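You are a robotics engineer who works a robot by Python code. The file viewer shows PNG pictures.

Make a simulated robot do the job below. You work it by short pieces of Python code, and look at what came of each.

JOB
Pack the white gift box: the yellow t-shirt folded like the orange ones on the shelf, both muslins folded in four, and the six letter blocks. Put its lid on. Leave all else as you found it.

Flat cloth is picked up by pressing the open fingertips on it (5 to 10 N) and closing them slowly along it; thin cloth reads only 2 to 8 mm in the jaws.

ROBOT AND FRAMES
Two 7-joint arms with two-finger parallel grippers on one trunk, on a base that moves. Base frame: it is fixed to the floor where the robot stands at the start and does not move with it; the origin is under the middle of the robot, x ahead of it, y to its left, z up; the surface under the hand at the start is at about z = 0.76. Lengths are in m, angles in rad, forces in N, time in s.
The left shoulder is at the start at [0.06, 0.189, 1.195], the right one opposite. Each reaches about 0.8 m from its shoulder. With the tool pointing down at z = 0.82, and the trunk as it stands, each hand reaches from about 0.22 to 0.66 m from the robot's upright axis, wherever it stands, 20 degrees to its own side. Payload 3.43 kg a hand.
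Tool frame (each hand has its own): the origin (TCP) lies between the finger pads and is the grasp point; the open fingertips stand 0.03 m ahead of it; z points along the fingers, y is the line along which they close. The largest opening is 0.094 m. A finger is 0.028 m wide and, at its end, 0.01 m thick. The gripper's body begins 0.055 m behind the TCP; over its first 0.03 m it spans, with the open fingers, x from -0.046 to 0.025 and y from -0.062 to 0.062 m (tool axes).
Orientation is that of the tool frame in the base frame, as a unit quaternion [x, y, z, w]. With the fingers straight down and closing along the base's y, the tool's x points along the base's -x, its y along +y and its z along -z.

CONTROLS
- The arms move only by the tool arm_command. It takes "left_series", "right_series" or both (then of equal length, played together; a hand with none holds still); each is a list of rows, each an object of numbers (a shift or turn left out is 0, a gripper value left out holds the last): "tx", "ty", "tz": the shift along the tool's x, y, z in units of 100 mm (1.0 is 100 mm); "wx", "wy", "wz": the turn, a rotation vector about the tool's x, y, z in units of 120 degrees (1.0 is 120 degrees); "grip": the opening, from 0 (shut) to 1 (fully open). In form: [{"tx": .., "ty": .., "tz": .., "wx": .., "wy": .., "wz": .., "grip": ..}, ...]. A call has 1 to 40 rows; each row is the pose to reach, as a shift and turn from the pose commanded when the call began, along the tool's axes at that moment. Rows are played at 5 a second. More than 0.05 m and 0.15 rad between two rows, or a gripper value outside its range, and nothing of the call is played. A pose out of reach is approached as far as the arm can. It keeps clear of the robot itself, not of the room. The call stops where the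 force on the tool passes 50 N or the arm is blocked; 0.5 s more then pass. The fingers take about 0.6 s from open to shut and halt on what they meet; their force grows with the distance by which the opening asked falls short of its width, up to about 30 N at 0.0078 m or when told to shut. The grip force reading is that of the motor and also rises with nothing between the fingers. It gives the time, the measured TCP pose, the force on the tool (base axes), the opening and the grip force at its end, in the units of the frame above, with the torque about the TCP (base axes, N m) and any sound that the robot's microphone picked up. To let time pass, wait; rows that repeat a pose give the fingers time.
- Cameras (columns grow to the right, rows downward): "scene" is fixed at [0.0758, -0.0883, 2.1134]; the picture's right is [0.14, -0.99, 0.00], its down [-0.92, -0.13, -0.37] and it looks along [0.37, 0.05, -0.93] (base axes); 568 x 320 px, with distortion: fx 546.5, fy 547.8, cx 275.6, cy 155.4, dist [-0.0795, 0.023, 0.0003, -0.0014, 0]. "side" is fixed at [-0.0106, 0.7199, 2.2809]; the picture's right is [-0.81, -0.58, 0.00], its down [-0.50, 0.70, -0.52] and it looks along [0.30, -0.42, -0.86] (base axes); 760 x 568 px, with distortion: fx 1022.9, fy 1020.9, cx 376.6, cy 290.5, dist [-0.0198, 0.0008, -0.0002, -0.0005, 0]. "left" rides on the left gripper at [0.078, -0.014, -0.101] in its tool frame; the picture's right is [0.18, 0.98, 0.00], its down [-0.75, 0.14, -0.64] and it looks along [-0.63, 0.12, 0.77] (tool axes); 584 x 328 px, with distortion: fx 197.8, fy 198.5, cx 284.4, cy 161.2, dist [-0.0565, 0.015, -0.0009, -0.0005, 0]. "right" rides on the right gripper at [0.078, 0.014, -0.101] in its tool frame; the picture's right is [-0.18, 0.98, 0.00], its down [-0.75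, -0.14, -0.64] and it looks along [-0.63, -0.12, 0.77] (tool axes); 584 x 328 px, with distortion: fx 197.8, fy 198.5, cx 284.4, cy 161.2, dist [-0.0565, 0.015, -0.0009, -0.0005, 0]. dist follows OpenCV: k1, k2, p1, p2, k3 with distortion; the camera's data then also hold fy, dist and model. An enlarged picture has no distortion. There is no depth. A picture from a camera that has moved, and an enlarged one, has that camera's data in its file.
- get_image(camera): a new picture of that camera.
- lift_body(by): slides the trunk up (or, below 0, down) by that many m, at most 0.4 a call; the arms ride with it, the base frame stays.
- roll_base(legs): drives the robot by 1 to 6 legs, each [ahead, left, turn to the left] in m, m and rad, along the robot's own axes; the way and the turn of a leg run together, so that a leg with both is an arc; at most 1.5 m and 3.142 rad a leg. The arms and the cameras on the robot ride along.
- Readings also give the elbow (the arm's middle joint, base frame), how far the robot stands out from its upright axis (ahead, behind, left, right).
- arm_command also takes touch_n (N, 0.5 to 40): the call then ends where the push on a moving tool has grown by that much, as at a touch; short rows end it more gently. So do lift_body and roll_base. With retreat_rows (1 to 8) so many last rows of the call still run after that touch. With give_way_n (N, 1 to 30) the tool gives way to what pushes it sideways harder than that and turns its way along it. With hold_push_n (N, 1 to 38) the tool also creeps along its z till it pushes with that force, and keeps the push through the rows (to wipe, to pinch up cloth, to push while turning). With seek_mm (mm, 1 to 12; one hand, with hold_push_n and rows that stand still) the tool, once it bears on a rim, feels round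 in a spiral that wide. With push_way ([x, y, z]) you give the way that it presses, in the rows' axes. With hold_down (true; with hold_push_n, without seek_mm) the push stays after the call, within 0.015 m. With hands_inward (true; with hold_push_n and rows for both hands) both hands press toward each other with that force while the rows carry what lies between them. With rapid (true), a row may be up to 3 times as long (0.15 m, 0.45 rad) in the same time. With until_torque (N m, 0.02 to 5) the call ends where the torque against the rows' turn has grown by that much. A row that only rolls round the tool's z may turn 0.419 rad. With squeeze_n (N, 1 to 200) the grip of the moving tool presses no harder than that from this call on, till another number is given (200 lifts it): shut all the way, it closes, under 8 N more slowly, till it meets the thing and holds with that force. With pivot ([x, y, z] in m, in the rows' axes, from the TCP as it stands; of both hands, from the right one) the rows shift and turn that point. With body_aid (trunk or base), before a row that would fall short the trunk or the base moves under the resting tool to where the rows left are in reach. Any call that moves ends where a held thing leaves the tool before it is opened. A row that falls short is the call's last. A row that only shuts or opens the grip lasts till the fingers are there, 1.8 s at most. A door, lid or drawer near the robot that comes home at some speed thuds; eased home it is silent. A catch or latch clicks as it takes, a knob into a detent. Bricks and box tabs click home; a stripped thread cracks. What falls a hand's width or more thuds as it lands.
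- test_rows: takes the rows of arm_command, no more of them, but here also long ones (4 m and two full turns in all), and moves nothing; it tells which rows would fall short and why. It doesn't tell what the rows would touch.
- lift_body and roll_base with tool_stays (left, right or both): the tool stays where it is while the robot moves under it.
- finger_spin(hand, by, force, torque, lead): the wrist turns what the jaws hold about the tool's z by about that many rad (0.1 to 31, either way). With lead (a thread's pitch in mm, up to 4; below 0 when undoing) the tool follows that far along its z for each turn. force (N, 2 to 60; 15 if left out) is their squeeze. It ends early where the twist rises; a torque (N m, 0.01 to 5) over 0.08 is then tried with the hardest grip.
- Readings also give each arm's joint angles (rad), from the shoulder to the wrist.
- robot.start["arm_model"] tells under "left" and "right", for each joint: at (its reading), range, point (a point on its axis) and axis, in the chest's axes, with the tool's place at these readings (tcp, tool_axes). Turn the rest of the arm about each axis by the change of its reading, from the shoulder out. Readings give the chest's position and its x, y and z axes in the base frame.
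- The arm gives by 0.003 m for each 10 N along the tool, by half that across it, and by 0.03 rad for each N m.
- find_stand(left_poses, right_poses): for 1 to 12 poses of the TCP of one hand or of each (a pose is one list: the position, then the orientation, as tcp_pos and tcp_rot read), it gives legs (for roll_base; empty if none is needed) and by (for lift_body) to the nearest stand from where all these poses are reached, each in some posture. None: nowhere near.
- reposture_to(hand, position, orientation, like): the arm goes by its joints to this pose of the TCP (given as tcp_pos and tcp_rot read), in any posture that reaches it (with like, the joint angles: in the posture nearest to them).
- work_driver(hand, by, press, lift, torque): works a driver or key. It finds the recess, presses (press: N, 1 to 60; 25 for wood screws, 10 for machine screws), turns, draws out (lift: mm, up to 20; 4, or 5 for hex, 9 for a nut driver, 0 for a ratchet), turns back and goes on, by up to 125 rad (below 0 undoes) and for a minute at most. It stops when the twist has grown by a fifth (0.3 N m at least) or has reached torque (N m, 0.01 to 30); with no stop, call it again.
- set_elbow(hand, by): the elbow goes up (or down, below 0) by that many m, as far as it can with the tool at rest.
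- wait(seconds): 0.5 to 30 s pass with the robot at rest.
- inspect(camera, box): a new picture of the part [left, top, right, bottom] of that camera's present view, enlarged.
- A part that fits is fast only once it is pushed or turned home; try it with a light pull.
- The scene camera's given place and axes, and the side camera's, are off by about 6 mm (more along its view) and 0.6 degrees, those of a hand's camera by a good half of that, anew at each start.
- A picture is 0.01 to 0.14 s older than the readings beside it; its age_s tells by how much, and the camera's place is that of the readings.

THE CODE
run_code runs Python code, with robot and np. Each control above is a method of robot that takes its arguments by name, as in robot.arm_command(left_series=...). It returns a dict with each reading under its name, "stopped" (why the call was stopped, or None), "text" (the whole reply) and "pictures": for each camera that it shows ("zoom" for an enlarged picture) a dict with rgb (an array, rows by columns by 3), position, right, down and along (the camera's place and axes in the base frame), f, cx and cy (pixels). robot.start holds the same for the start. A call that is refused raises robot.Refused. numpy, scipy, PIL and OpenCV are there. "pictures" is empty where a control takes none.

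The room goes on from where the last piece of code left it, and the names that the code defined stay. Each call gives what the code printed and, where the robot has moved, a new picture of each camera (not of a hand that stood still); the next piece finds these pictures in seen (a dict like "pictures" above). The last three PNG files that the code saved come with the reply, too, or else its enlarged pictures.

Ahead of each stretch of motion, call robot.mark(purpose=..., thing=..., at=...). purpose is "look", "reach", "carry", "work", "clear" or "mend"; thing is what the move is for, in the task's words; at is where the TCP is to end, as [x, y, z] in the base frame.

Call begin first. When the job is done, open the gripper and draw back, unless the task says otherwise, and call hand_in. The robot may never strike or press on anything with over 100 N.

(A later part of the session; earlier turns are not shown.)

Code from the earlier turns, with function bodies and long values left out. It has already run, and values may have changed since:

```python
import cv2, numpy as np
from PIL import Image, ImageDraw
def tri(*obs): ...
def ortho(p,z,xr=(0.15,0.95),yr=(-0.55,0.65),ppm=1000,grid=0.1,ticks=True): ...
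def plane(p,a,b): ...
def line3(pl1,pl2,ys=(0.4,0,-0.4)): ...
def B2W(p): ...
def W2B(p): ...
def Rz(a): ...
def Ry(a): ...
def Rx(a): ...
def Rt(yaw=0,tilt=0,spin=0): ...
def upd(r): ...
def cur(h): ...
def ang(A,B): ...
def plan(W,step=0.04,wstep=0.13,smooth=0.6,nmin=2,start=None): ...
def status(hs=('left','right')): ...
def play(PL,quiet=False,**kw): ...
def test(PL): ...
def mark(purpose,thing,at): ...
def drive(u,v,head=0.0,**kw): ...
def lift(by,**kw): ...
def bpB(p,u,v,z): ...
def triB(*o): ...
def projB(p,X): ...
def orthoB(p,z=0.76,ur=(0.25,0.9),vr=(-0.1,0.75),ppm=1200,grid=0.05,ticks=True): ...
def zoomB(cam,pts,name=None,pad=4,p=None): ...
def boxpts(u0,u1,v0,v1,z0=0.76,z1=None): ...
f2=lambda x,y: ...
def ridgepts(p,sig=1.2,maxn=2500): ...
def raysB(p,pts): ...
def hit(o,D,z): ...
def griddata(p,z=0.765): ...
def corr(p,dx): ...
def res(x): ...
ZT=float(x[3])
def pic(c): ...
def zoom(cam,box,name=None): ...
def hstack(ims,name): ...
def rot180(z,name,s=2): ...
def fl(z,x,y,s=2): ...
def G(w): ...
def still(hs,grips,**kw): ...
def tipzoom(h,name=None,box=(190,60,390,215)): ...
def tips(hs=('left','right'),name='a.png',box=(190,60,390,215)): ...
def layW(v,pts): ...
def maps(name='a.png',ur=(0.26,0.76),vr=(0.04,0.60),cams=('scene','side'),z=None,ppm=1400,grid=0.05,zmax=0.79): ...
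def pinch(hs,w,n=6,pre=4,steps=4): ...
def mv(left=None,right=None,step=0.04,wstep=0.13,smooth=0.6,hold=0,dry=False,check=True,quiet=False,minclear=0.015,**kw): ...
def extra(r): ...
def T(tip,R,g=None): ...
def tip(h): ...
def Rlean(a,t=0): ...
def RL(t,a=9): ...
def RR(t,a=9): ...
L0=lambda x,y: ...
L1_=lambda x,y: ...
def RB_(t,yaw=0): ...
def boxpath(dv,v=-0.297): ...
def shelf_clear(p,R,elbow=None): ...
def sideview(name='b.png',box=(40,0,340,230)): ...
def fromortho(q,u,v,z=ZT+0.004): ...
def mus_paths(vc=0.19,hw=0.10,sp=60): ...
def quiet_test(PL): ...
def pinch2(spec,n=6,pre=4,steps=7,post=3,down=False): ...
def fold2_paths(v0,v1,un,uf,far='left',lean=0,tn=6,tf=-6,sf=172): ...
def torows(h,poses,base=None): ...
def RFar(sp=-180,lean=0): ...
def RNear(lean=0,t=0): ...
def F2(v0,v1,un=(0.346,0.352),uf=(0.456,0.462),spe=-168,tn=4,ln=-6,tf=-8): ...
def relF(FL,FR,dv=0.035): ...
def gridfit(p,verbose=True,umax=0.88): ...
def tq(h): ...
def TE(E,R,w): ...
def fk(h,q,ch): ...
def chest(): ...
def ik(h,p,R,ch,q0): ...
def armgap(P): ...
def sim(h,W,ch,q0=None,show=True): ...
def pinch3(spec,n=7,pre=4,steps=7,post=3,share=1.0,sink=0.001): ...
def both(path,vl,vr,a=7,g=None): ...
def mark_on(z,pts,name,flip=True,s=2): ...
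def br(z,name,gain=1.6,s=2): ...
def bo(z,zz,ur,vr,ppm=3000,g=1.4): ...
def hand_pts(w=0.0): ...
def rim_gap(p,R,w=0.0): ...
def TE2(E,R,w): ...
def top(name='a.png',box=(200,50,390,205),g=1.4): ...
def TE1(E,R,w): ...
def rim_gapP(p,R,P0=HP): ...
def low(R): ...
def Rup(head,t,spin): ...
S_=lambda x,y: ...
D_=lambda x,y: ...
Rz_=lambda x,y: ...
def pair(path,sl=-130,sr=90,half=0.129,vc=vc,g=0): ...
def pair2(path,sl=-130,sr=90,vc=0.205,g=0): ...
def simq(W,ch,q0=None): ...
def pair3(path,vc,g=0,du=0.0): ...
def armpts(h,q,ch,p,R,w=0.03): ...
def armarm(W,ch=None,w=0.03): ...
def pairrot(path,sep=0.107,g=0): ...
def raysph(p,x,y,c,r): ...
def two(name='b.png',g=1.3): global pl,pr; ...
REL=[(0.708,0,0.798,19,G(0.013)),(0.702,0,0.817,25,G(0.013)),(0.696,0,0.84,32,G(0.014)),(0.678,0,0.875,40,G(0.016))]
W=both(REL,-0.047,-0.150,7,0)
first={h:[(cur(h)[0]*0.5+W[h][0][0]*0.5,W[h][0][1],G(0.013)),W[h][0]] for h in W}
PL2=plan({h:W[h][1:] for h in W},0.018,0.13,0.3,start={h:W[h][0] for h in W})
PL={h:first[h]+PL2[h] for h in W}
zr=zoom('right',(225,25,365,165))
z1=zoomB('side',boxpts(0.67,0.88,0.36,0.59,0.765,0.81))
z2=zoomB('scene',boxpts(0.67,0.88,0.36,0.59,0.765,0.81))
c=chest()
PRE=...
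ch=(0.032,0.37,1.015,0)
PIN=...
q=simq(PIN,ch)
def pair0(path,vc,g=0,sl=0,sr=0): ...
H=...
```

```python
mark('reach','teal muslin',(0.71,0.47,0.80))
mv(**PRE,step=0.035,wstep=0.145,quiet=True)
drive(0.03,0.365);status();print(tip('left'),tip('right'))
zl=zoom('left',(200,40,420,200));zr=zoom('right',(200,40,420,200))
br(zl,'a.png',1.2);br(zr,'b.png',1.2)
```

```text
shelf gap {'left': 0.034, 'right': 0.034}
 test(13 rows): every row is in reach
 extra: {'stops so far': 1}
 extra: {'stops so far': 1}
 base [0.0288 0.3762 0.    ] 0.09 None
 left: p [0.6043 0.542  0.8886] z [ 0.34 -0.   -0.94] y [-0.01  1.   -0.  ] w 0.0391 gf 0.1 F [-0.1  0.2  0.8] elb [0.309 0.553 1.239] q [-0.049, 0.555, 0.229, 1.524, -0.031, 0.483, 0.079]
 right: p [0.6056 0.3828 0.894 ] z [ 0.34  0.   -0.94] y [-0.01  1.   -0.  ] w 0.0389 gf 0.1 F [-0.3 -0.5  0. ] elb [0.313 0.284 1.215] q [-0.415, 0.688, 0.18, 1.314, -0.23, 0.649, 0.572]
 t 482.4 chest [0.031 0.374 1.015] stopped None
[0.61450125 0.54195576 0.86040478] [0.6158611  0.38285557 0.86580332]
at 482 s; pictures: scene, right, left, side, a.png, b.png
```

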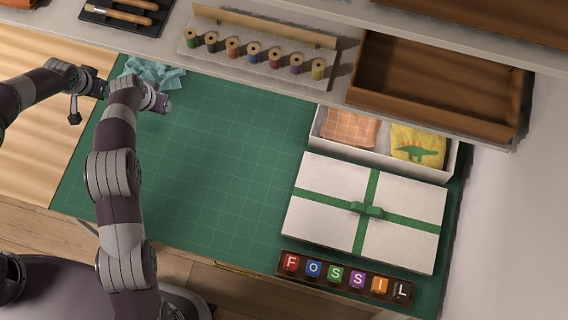

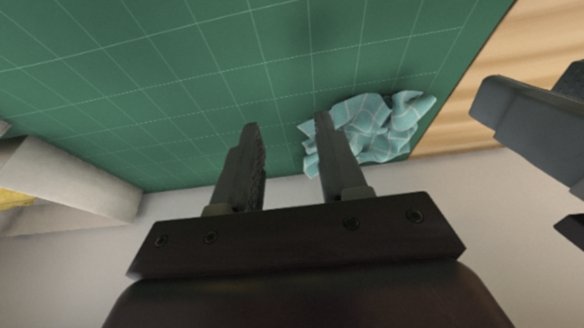

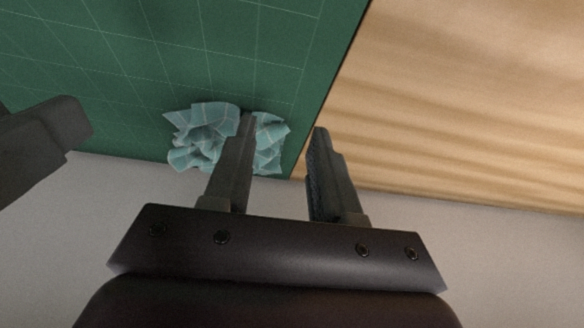

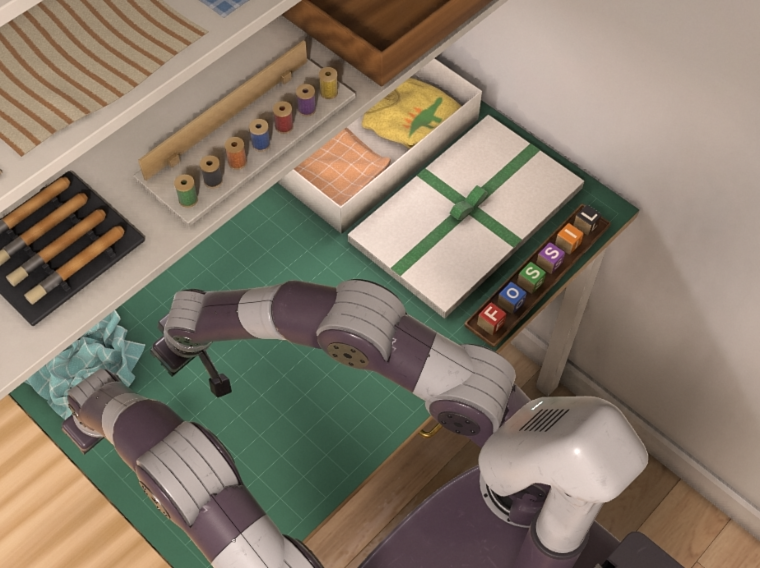

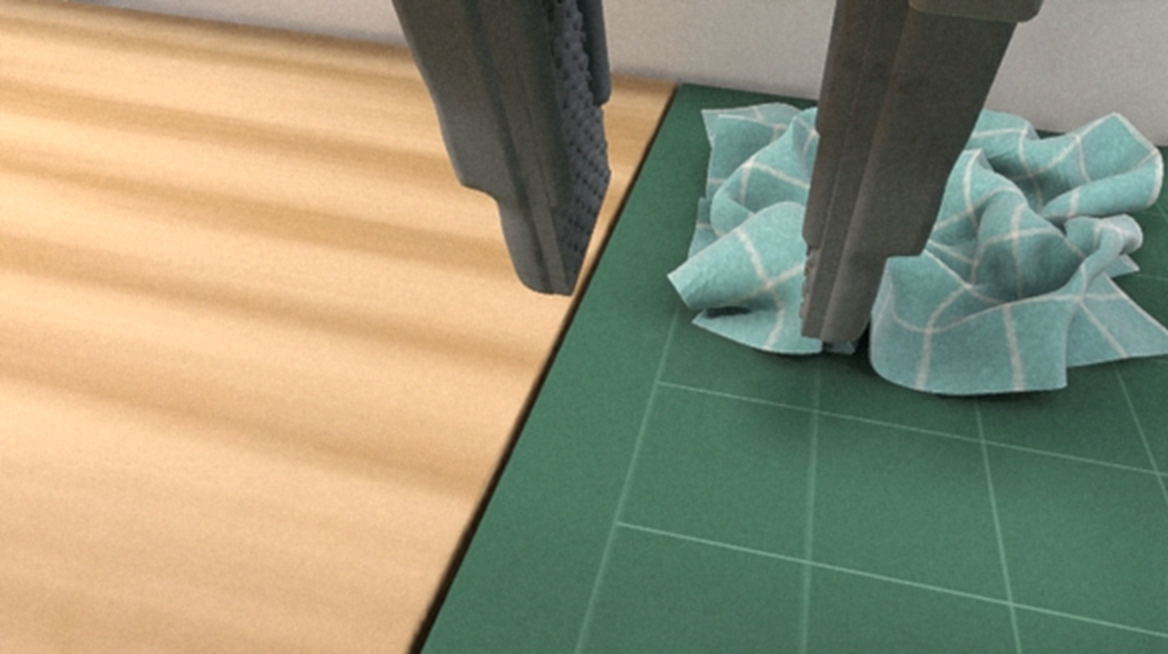

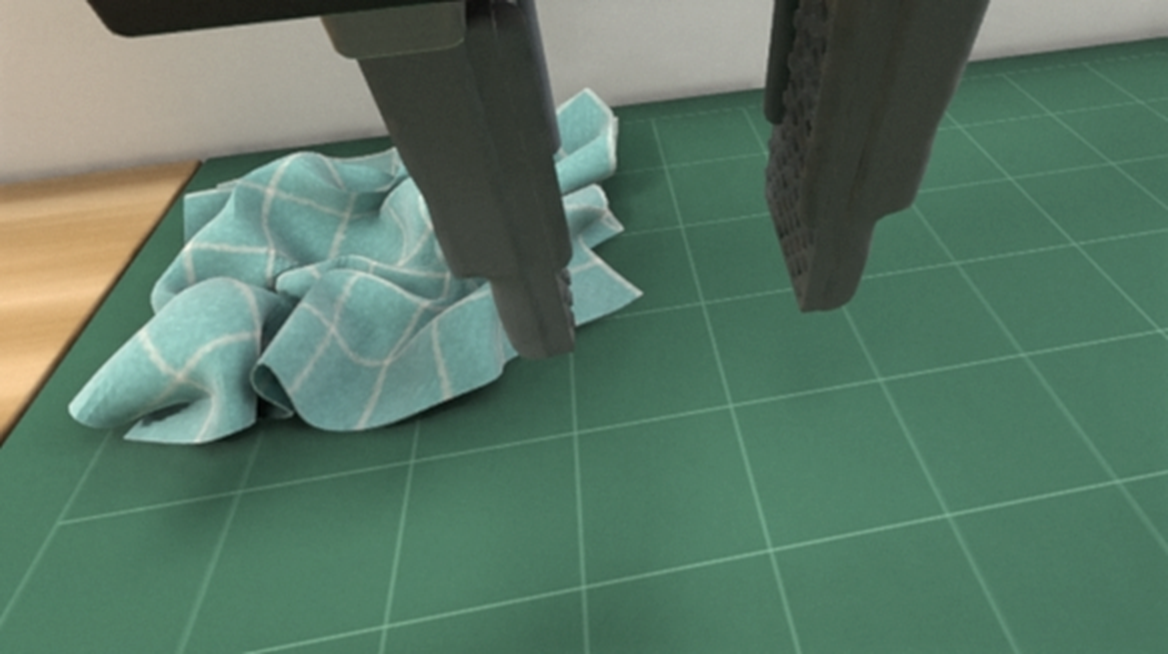

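```python
print('left corner',triB(fl(zl,693,322),fl(zr,122,438)))
print('roll tip',triB(fl(zl,668,275),fl(zr,68,410)))
print('hem',triB(fl(zl,775,353),fl(zr,200,443)))
print('right corner',bpB(*fl(zr,643,294),ZT+0.002).round(3),bpB(*fl(zr,585,250),ZT+0.002).round(3))
zl2=zoom('left',(235,95,305,150));zr2=zoom('right',(365,75,445,135))
br(zl2,'a.png',1.3);br(zr2,'b.png',1.3)
zr3=zoom('left',(150,85,225,150));br(zr3,'c.png',1.3)
```

```text
left corner (array([0.6935, 0.5534, 0.773 ]), [0.0001, 0.0001])
roll tip (array([0.6947, 0.5631, 0.7886]), [0.0013, 0.0013])
hem (array([0.6824, 0.5253, 0.7764]), [0.0, 0.0])
right corner [0.73  0.385 0.767] [0.763 0.406 0.767]
at 482 s; pictures: a.png, b.png, c.png
```

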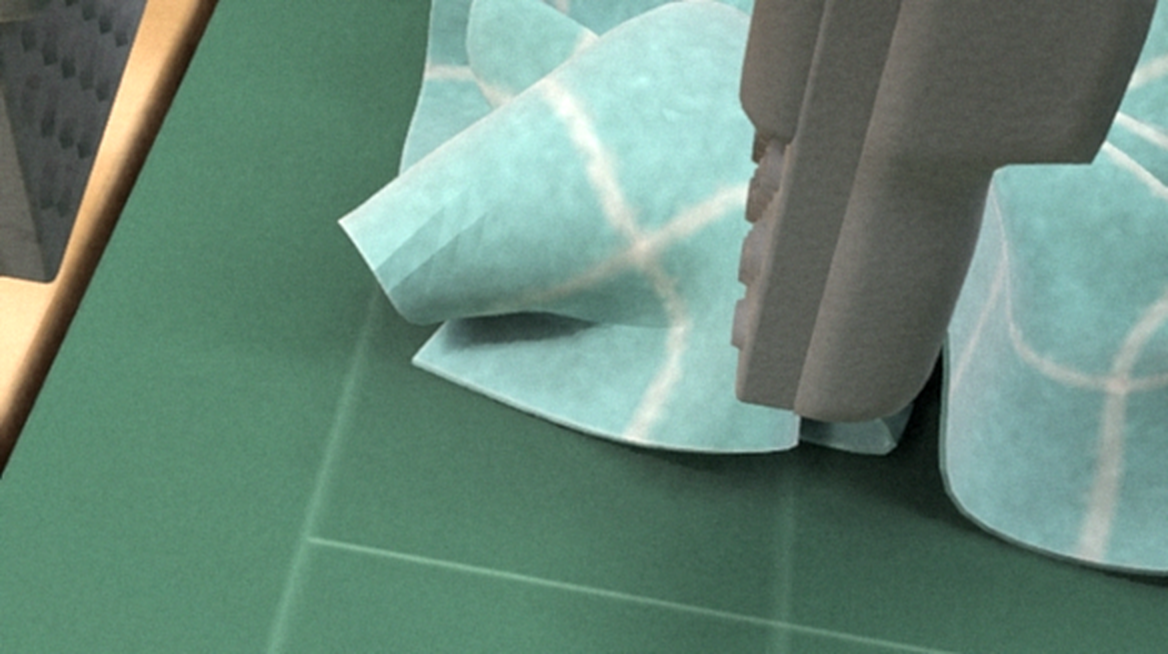

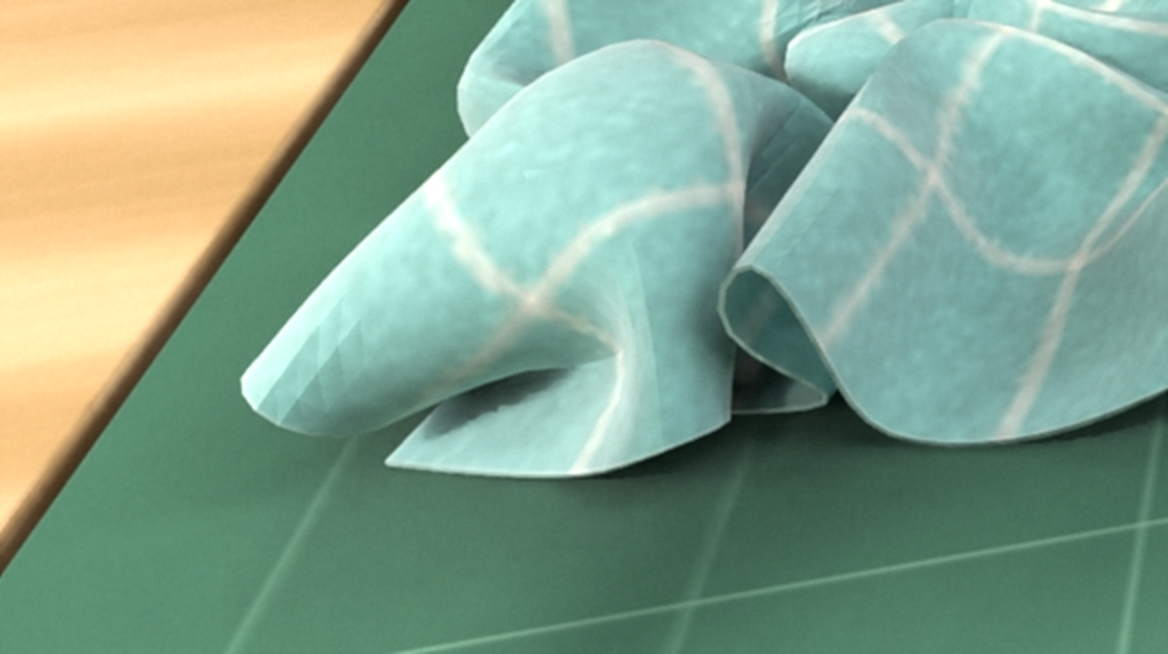

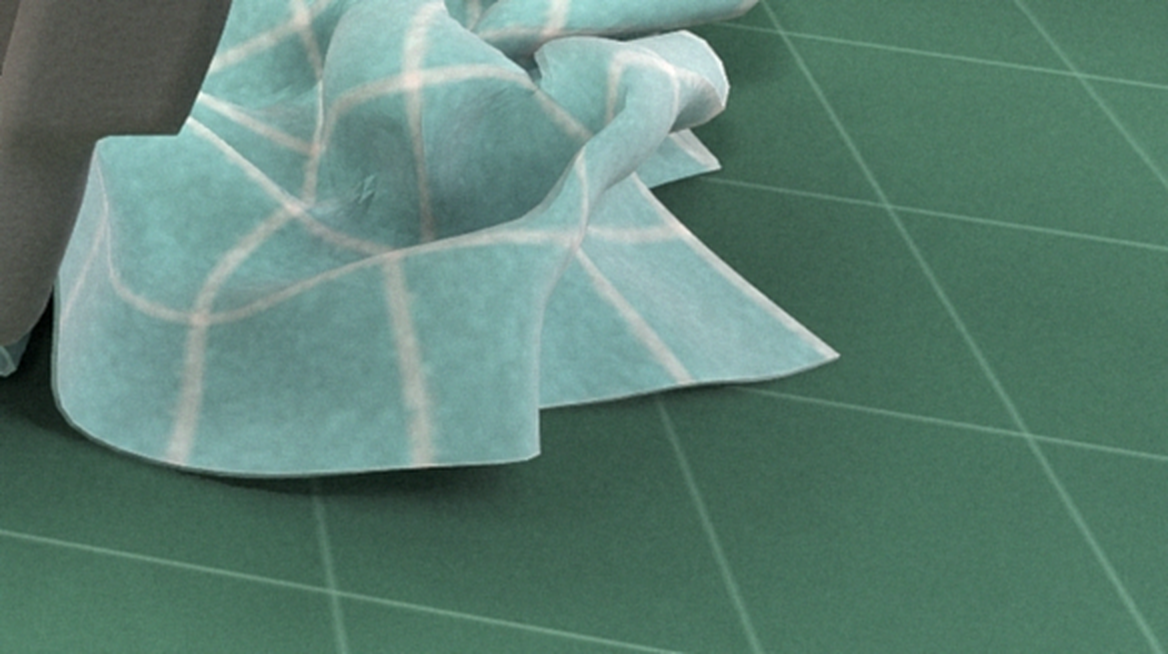

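```python
def cornerpose(C,head,tilt,e1,e2c,z,side):
    "C corner (u,v); side=+1: cloth lies to the left of the corner"
    a=np.radians(head);d1=np.array([np.cos(a),np.sin(a),0]);d2=side*np.array([-np.sin(a),np.cos(a),0])
    t=np.radians(tilt)
    return np.array([C[0],C[1],0])+d1*(e1+0.014*np.cos(t))+d2*e2c+np.array([0,0,z+0.014*np.sin(t)]),Rt(head,tilt,0)
wl,wr=0.032,0.031
tL,RLc=cornerpose((0.6935,0.5534),-20,19,0.005,0.002+wl/2,0.769,-1)
tR,RRc=cornerpose((0.73,0.385),25,27,0.007,0.004+wr/2,0.769,1)
print(tL,tR)
W=dict(left=[T(tL+[-0.04,0.004,0.055],Rt(-13,23,0),G(wl)),T(tL+[-0.008,0.002,0.03],Rt(-20,21,0),G(wl)),T(tL,RLc,G(wl))],
       right=[T(tR+[-0.055,-0.012,0.055],Rt(15,27,0),G(wr)),T(tR+[-0.012,-0.006,0.028],Rt(25,28,0),G(wr)),T(tR,RRc,G(wr))])
simq(W,chest());print(armarm(W,w=0.032))
mv(**W,step=0.03,dry=True)
```

```text
[0.70448106 0.53024802 0.77355795] [0.73940846 0.41090311 0.77535587]
left q6 [np.float64(0.48), np.float64(0.63), np.float64(0.67)] q4 [np.float64(1.32), np.float64(1.09), np.float64(0.98)] q7 [np.float64(-0.35), np.float64(-0.49), np.float64(-0.46)] err 0.0 gap 0.023
right q6 [np.float64(0.52), np.float64(0.63), np.float64(0.72)] q4 [np.float64(1.1), np.float64(0.82), np.float64(0.62)] q7 [np.float64(0.17), np.float64(-0.19), np.float64(-0.17)] err 0.0 gap 0.03
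[(0.027, 'hand', 'hand'), (0.031, 'hand', 'hand'), (0.026, 'hand', 'hand')]
 shelf gap {'left': 0.027, 'right': 0.028}
 test(7 rows): every row is in reach
at 482 s; pictures: scene, side
```

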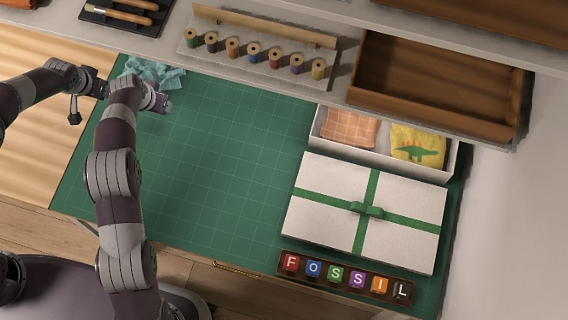

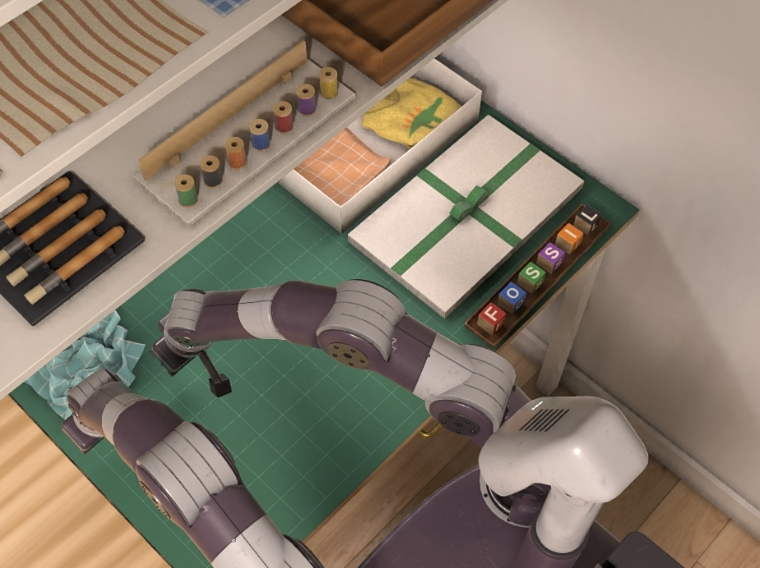

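```python
mv(**W,step=0.025)
tips(box=(205,65,365,175))
```

```text
shelf gap {'left': 0.025, 'right': 0.029}
 test(8 rows): every row is in reach
 extra: {'stops so far': 1}
 left: p [0.6959 0.5345 0.8011] z [ 0.31 -0.12 -0.95] y [ 0.34  0.94 -0.  ] w 0.0322 gf 0.1 F [0.2 0.3 1. ] elb [0.388 0.561 1.121] q [-0.012, 1.066, 0.112, 0.991, 0.183, 0.665, -0.466]
 right: p [0.7284 0.406  0.8016] z [ 0.41  0.19 -0.89] y [-0.42  0.91 -0.  ] w 0.03 gf 0.0 F [-0.7 -0.7 -0.1] elb [0.39  0.284 1.058] q [-0.316, 1.34, -0.023, 0.648, 0.079, 0.705, -0.168]
 t 484.4 chest [0.032 0.375 1.015] stopped None
at 484 s; pictures: scene, right, left, side, a.png
```

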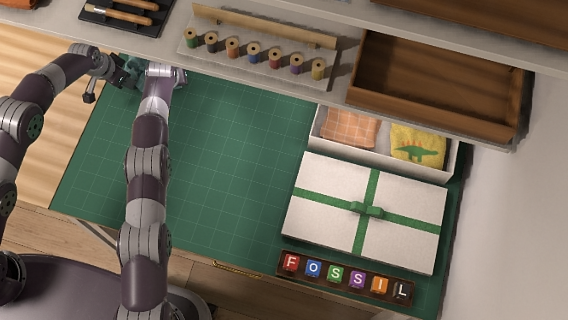

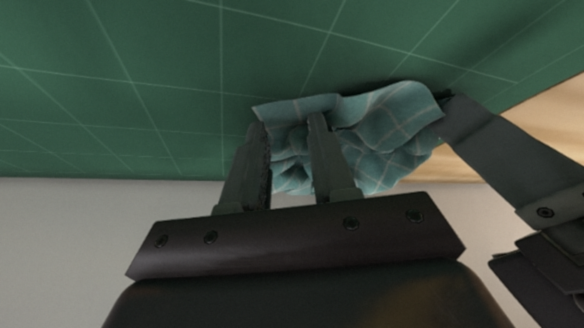

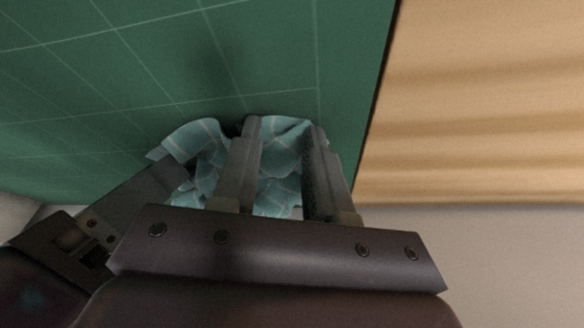

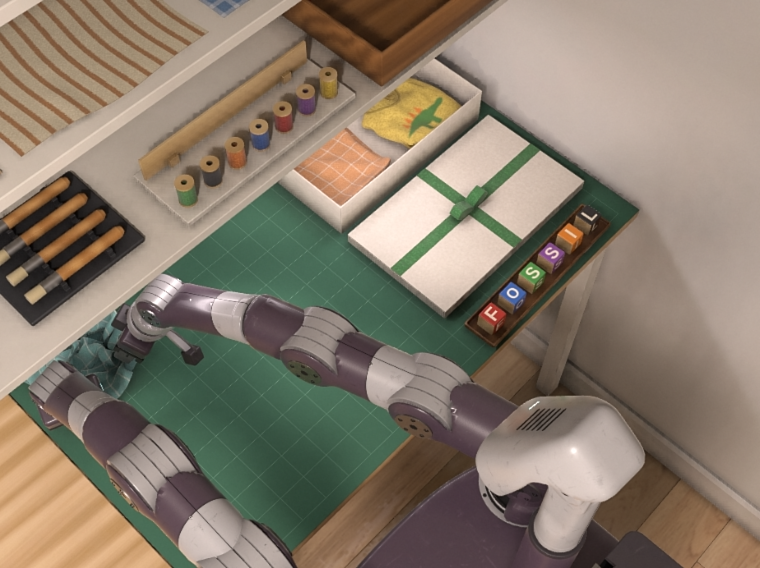

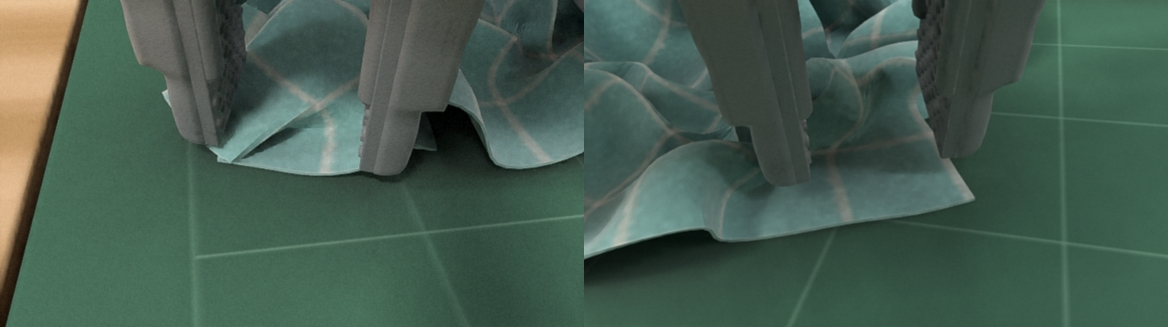

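```python
mv(left=[T(tL+[0.003,-0.001,-0.003],RLc,G(wl))],right=[T(tR+[-0.004,0.002,-0.003],RRc,G(wr))],step=0.02,quiet=True)
pinch2({'left':(wl,None),'right':(wr,None)},n=6,down=True,post=4)
tips(box=(205,65,365,175))
```

```text
shelf gap {'left': 0.055, 'right': 0.066}
 test(2 rows): every row is in reach
 extra: {'stops so far': 1}
 extra: {'left_mean force': [-0.22, 0.93, 5.79], 'right_mean force': [-0.16, -1.22, 5.6], 'stops so far': 1}
 left: p [0.6978 0.5325 0.797 ] z [ 0.3  -0.11 -0.95] y [0.35 0.94 0.01] w 0.0022 gf 9.8 F [-0.3  0.5  6.2] elb [0.39  0.559 1.115] q [-0.019, 1.091, 0.105, 0.967, 0.164, 0.67, -0.45]
 right: p [0.7226 0.4075 0.7954] z [ 0.42  0.19 -0.89] y [-0.42  0.91 -0.  ] w 0.0074 gf 15.1 F [ 0.2 -1.4  5.7] elb [0.389 0.285 1.062] q [-0.319, 1.311, 0.009, 0.689, 0.086, 0.656, -0.171]
 t 493.5 chest [0.031 0.375 1.015] stopped None
 tips {'left': array([0.7069, 0.5293, 0.7686]), 'right': array([0.7351, 0.4134, 0.7688])}
at 494 s; pictures: scene, right, left, side, a.png
```

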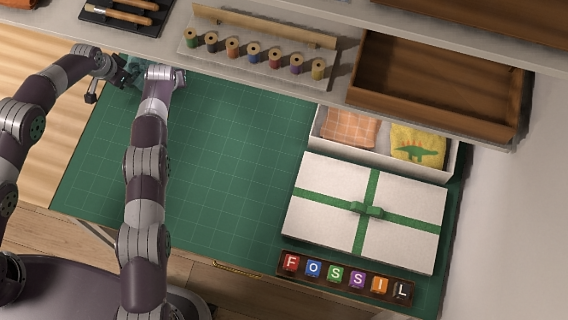

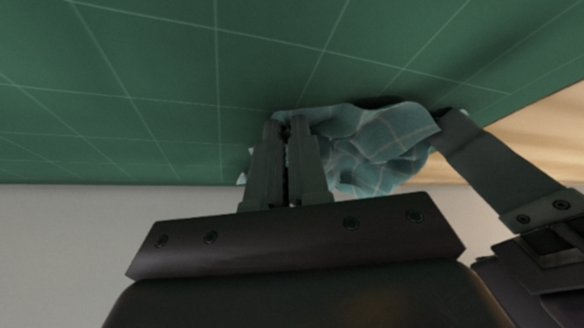

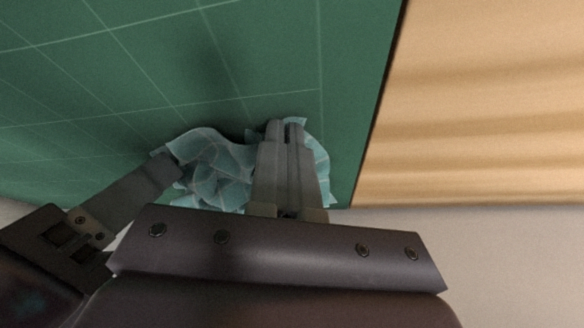

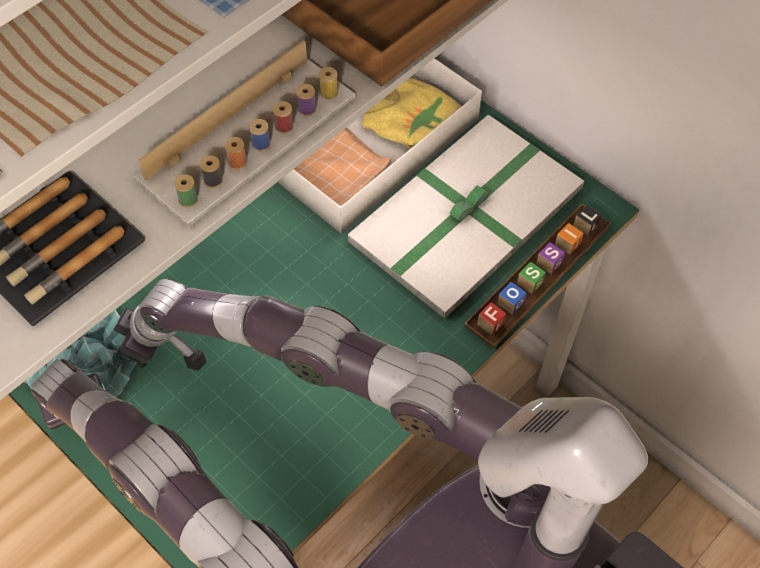

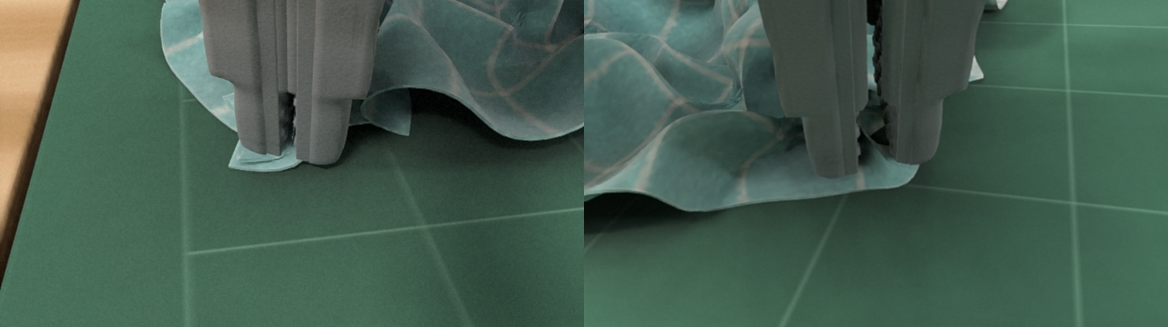

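```python
(pl_,Rl_),(pr_,Rr_)=cur('left'),cur('right')
mark('carry','teal muslin',(0.36,0.42,1.10))
mv(left=[(pl_+[0,0,0.003],Rl_,0),(pl_+[-0.012,0.002,0.02],Rl_,0)],right=[(pr_+[0,0,0.003],Rr_,0),(pr_+[-0.015,-0.004,0.02],Rr_,0)],step=0.006,hold=1,smooth=0)
tips(box=(205,65,365,175))
```

```text
shelf gap {'left': 0.038, 'right': 0.052}
 test(7 rows): every row is in reach
 extra: {'stops so far': 1}
 left: p [0.6864 0.5339 0.8148] z [ 0.3  -0.11 -0.95] y [0.35 0.94 0.  ] w 0.0022 gf 9.9 F [0.2 0.3 0.6] elb [0.38  0.56  1.138] q [-0.017, 0.997, 0.133, 1.054, 0.169, 0.653, -0.457]
 right: p [0.7073 0.4037 0.8113] z [ 0.41  0.19 -0.89] y [-0.42  0.91 -0.  ] w 0.0019 gf 30.2 F [-0.3 -0.3 -0.2] elb [0.38  0.284 1.098] q [-0.321, 1.161, 0.077, 0.846, 0.093, 0.588, -0.178]
 t 495.0 chest [0.032 0.375 1.015] stopped None
at 495 s; pictures: scene, right, left, side, a.png
```

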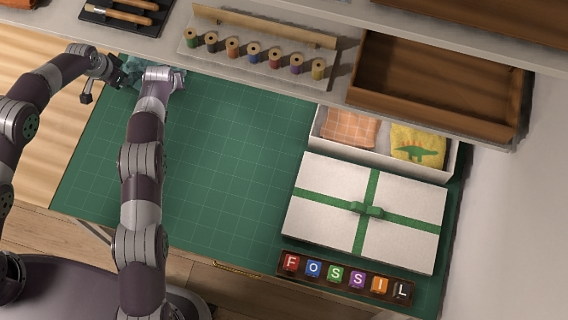

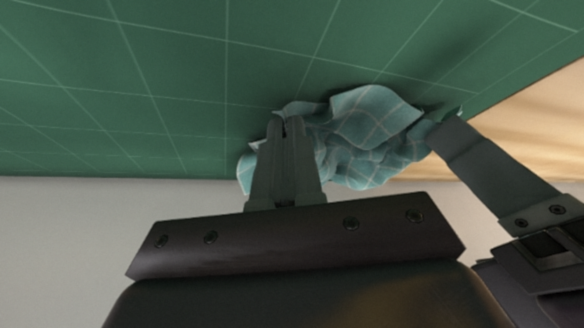

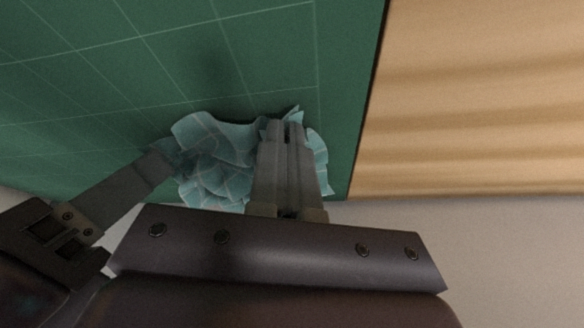

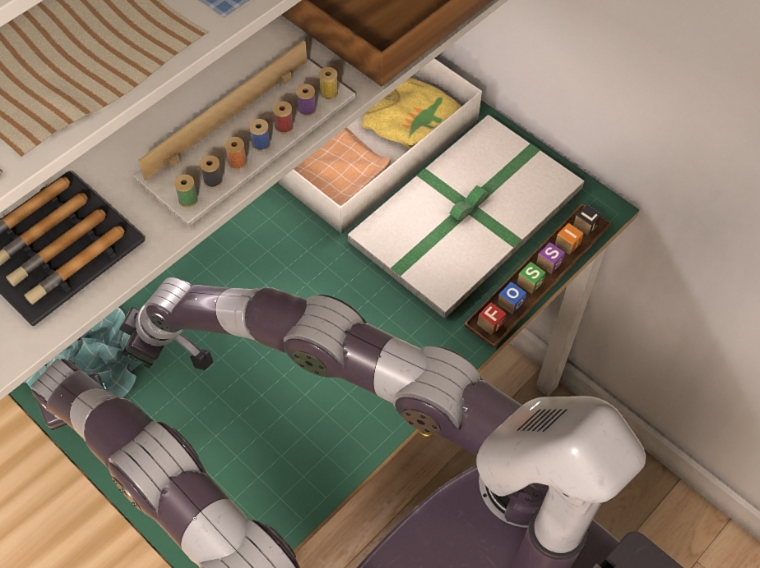

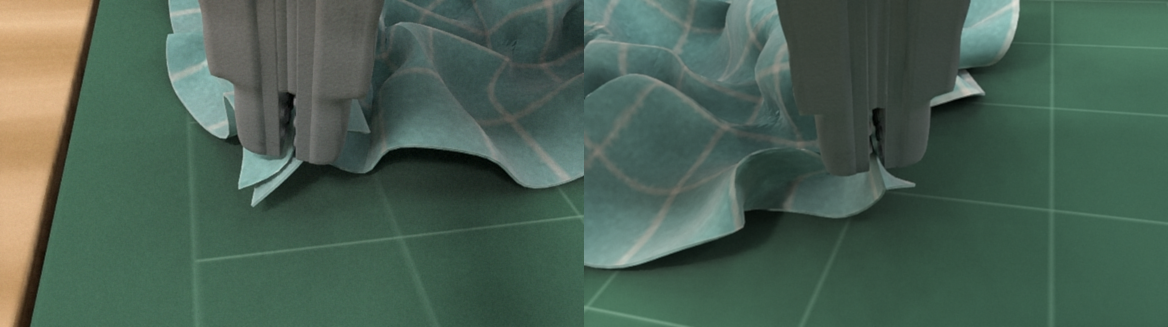

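```python
def pair4(path,g=0,sl=0,sr=0):
    "path: (u,vc,z,tilt,half[,yaw_in])"
    f=lambda w,s,sp:T((w[0],w[1]+s*w[4],w[2]),Rt(-s*(w[5] if len(w)>5 else 0),w[3],sp),g)
    return dict(left=[f(w,1,sl) for w in path],right=[f(w,-1,sr) for w in path])
H=pair4([(0.66,0.462,0.825,27,0.078,15),(0.585,0.448,0.895,27,0.094,8),(0.50,0.435,0.98,26,0.106,2),(0.425,0.427,1.048,27,0.112),(0.365,0.425,1.068,28,0.113)])
simq(H,chest());print(armarm(H,w=0))
mv(**H,step=0.03)
z1=zoomB('side',boxpts(0.30,0.45,0.26,0.60,0.77,1.08));z2=zoomB('scene',boxpts(0.30,0.45,0.26,0.60,0.77,1.08))
hstack([Image.fromarray(z['rgb']) for z in(z1,z2)],'a.png')
two()
```

```text
left q6 [np.float64(0.36), np.float64(0.32), np.float64(0.49), np.float64(0.71), np.float64(0.8)] q4 [np.float64(1.37), np.float64(1.72), np.float64(1.96), np.float64(2.11), np.float64(2.43)] q7 [np.float64(-0.58), np.float64(-0.28), np.float64(0.04), np.float64(0.15), np.float64(0.2)] err 0.0 gap 0.05
right q6 [np.float64(0.41), np.float64(0.4), np.float64(0.58), np.float64(0.78), np.float64(0.88)] q4 [np.float64(1.24), np.float64(1.58), np.float64(1.83), np.float64(1.98), np.float64(2.2)] q7 [np.float64(0.17), np.float64(0.47), np.float64(0.62), np.float64(0.7), np.float64(0.84)] err 0.0 gap 0.05
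[(0.047, 'hand', 'hand'), (0.071, 'hand', 'hand'), (0.089, 'hand', 'hand'), (0.1, 'hand', 'hand'), (0.102, 'hand', 'hand')]
 shelf gap {'left': 0.037, 'right': 0.045}
 test(17 rows): every row is in reach
 extra: {'stops so far': 1}
 left: p [0.3464 0.5355 1.092 ] z [ 0.47 -0.01 -0.88] y [ 0.01  1.   -0.01] w 0.0022 gf 29.7 F [-0.7 -6.2 -0.1] elb [-0.016  0.58   1.319] q [-0.161, -0.333, -0.22, 2.421, -0.091, 0.785, 0.204]
 right: p [0.3495 0.3111 1.0946] z [ 0.47  0.02 -0.88] y [-0.01  1.    0.01] w 0.0019 gf 29.8 F [0.5 5.7 0. ] elb [0.039 0.148 1.327] q [-0.637, -0.335, 0.051, 2.173, -0.356, 0.873, 0.813]
 t 498.9 chest [0.029 0.374 1.015] stopped None
at 503 s; pictures: scene, right, left, side, a.png, b.png
```

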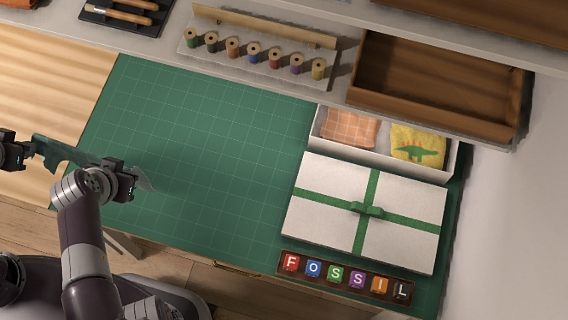

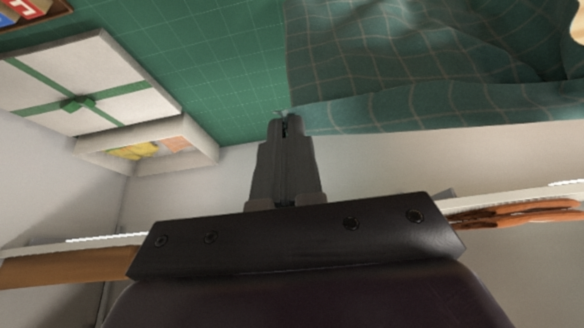

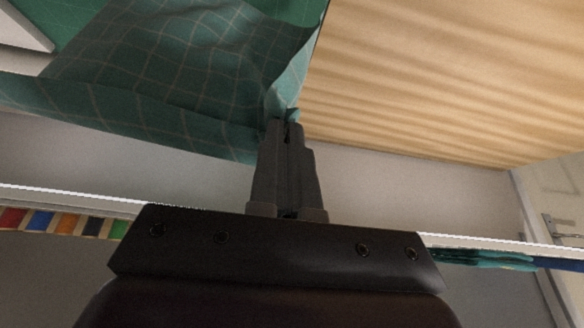

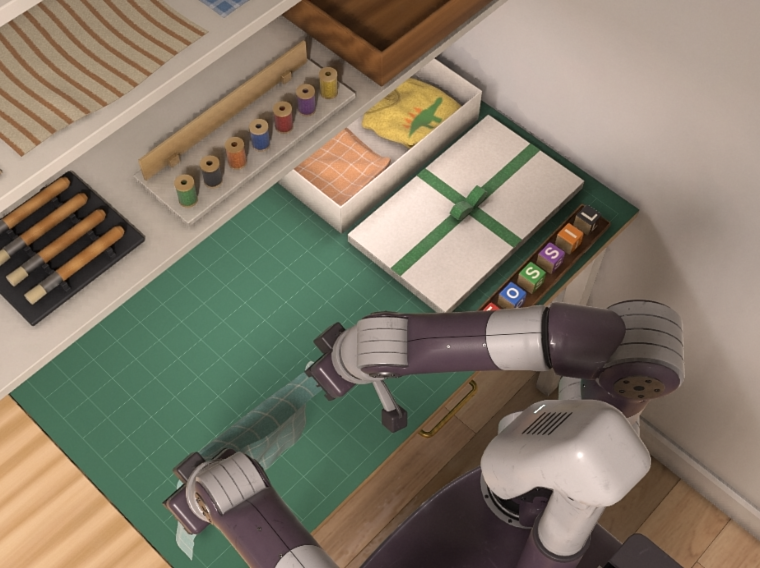

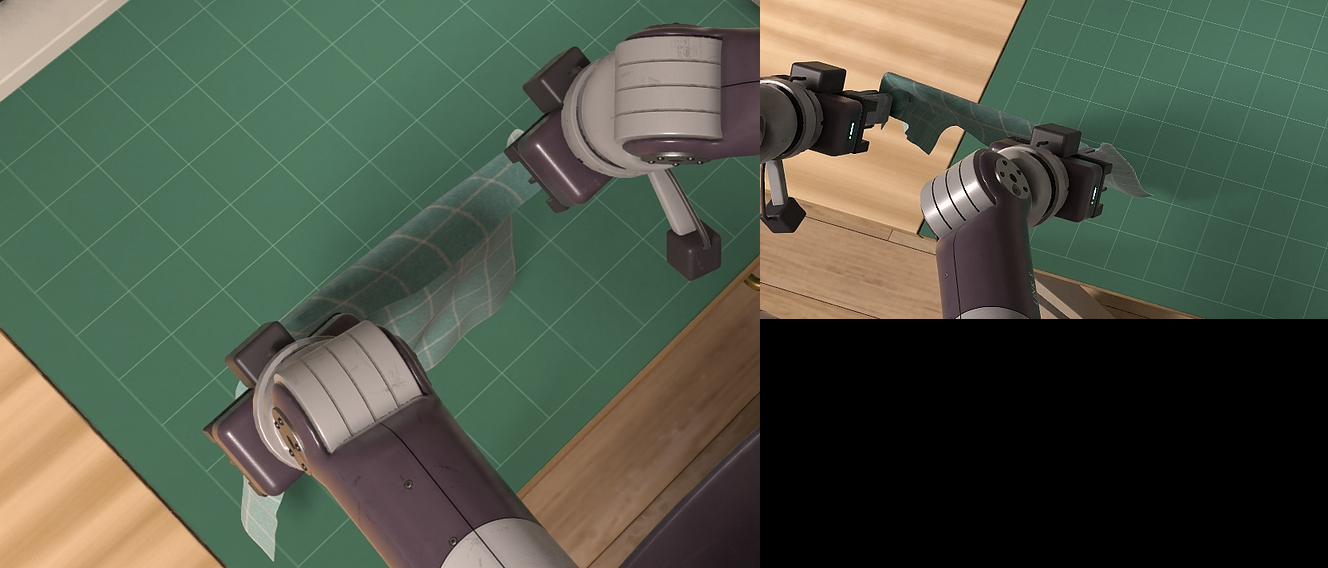

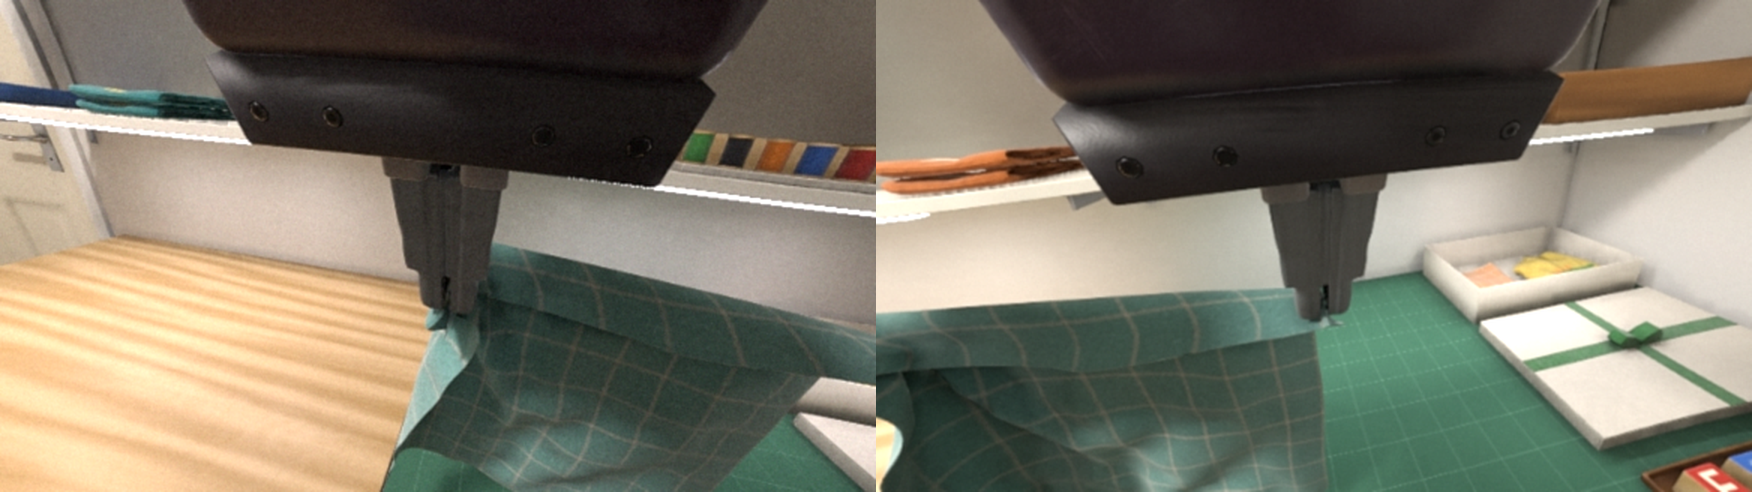

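```python
hf=0.1085;vc=0.425
FWD=[(0.40,vc,1.068,31,hf),(0.48,vc,1.063,39,hf),(0.58,vc,1.054,52,hf),(0.63,vc,1.043,61,hf)]
BK=[(0.618,vc,1.018,57,hf),(0.575,vc,0.99,48,hf),(0.52,vc,0.945,36,hf),(0.465,vc,0.89,24,hf),(0.41,vc,0.835,12,hf),(0.372,vc,0.795,5,hf),(0.36,vc,0.778,3,hf)]
H=pair4(FWD+BK);simq(H,chest())
mv(**H,step=0.03,dry=True)
```

```text
left q6 [np.float64(0.69), np.float64(0.43), np.float64(0.12), np.float64(-0.22), np.float64(-0.19), np.float64(-0.1), np.float64(-0.09), np.float64(-0.14), np.float64(-0.16), np.float64(-0.11), np.float64(-0.08)] q4 [np.float64(2.36), np.float64(2.26), np.float64(1.84), np.float64(1.92), np.float64(1.95), np.float64(2.16), np.float64(2.34), np.float64(2.44), np.float64(2.52), np.float64(2.55), np.float64(2.55)] q7 [np.float64(0.22), np.float64(0.26), np.float64(0.71), np.float64(-0.3), np.float64(-0.33), np.float64(-0.72), np.float64(-2.33), np.float64(-2.75), np.float64(-2.72), np.float64(-2.72), np.float64(-2.72)] err 0.0026 gap 0.024
right q6 [np.float64(0.8), np.float64(0.58), np.float64(0.35), np.float64(0.32), np.float64(0.31), np.float64(0.31), np.float64(0.32), np.float64(0.33), np.float64(0.33), np.float64(0.3), np.float64(0.27)] q4 [np.float64(2.11), np.float64(2.01), np.float64(1.73), np.float64(1.35), np.float64(1.41), np.float64(1.65), np.float64(1.85), np.float64(1.97), np.float64(2.04), np.float64(2.06), np.float64(2.06)] q7 [np.float64(0.83), np.float64(0.89), np.float64(1.34), np.float64(1.75), np.float64(1.7), np.float64(1.48), np.float64(1.17), np.float64(0.93), np.float64(0.7), np.float64(0.58), np.float64(0.55)] err 0.0 gap 0.024
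 shelf gap {'left': 0.029, 'right': 0.029}
 test(22 rows): every row is in reach
at 504 s; pictures: scene, side
```

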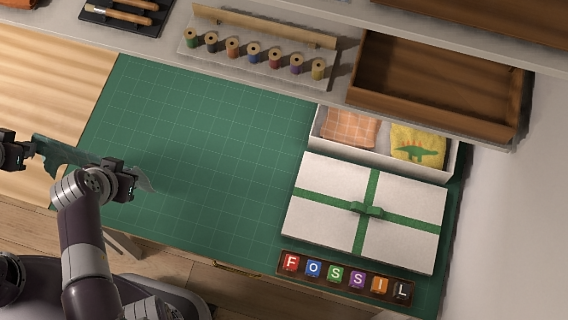

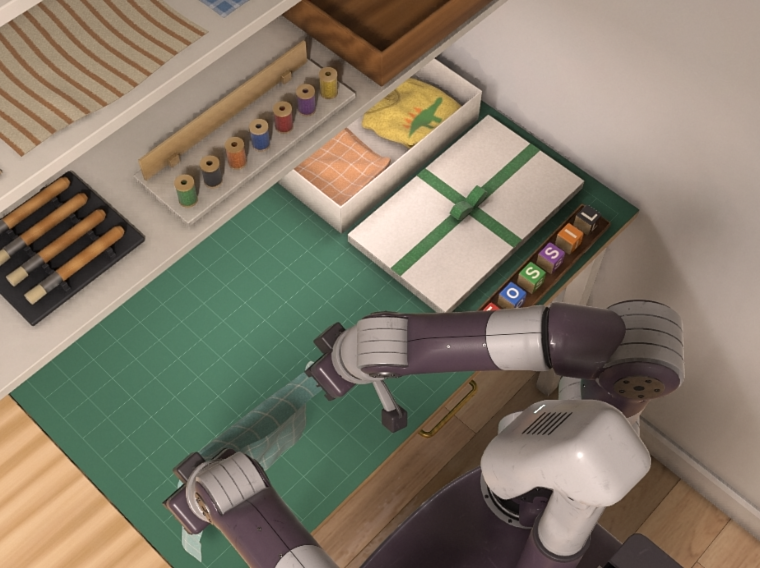

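```python
FWD=[(0.40,vc,1.068,30,hf),(0.48,vc,1.063,35,hf),(0.57,vc,1.054,42,hf),(0.622,vc,1.04,46,hf)]
BK=[(0.612,vc,1.016,43,hf),(0.572,vc,0.988,36,hf),(0.52,vc,0.945,27,hf),(0.465,vc,0.89,17,hf),(0.41,vc,0.835,8,hf),(0.372,vc,0.795,2,hf),(0.36,vc,0.778,0,hf)]
H=pair4(FWD+BK);simq(H,chest())
mv(**H,step=0.03,dry=True)
```

```text
left q6 [np.float64(0.71), np.float64(0.54), np.float64(0.34), np.float64(0.23), np.float64(0.23), np.float64(0.29), np.float64(0.34), np.float64(0.35), np.float64(0.3), np.float64(0.24), np.float64(0.21)] q4 [np.float64(2.34), np.float64(2.2), np.float64(2.03), np.float64(1.92), np.float64(1.94), np.float64(2.03), np.float64(2.13), np.float64(2.23), np.float64(2.31), np.float64(2.34), np.float64(2.34)] q7 [np.float64(0.21), np.float64(0.2), np.float64(0.23), np.float64(0.3), np.float64(0.29), np.float64(0.23), np.float64(0.2), np.float64(0.17), np.float64(0.14), np.float64(0.12), np.float64(0.11)] err 0.0 gap 0.025
right q6 [np.float64(0.81), np.float64(0.65), np.float64(0.48), np.float64(0.39), np.float64(0.38), np.float64(0.42), np.float64(0.45), np.float64(0.44), np.float64(0.4), np.float64(0.34), np.float64(0.31)] q4 [np.float64(2.1), np.float64(1.97), np.float64(1.79), np.float64(1.67), np.float64(1.7), np.float64(1.79), np.float64(1.9), np.float64(1.99), np.float64(2.07), np.float64(2.1), np.float64(2.1)] q7 [np.float64(0.8), np.float64(0.76), np.float64(0.81), np.float64(0.91), np.float64(0.89), np.float64(0.79), np.float64(0.71), np.float64(0.63), np.float64(0.56), np.float64(0.48), np.float64(0.45)] err 0.0 gap 0.025
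 shelf gap {'left': 0.033, 'right': 0.033}
 test(22 rows): every row is in reach
at 504 s; pictures: scene, side
```

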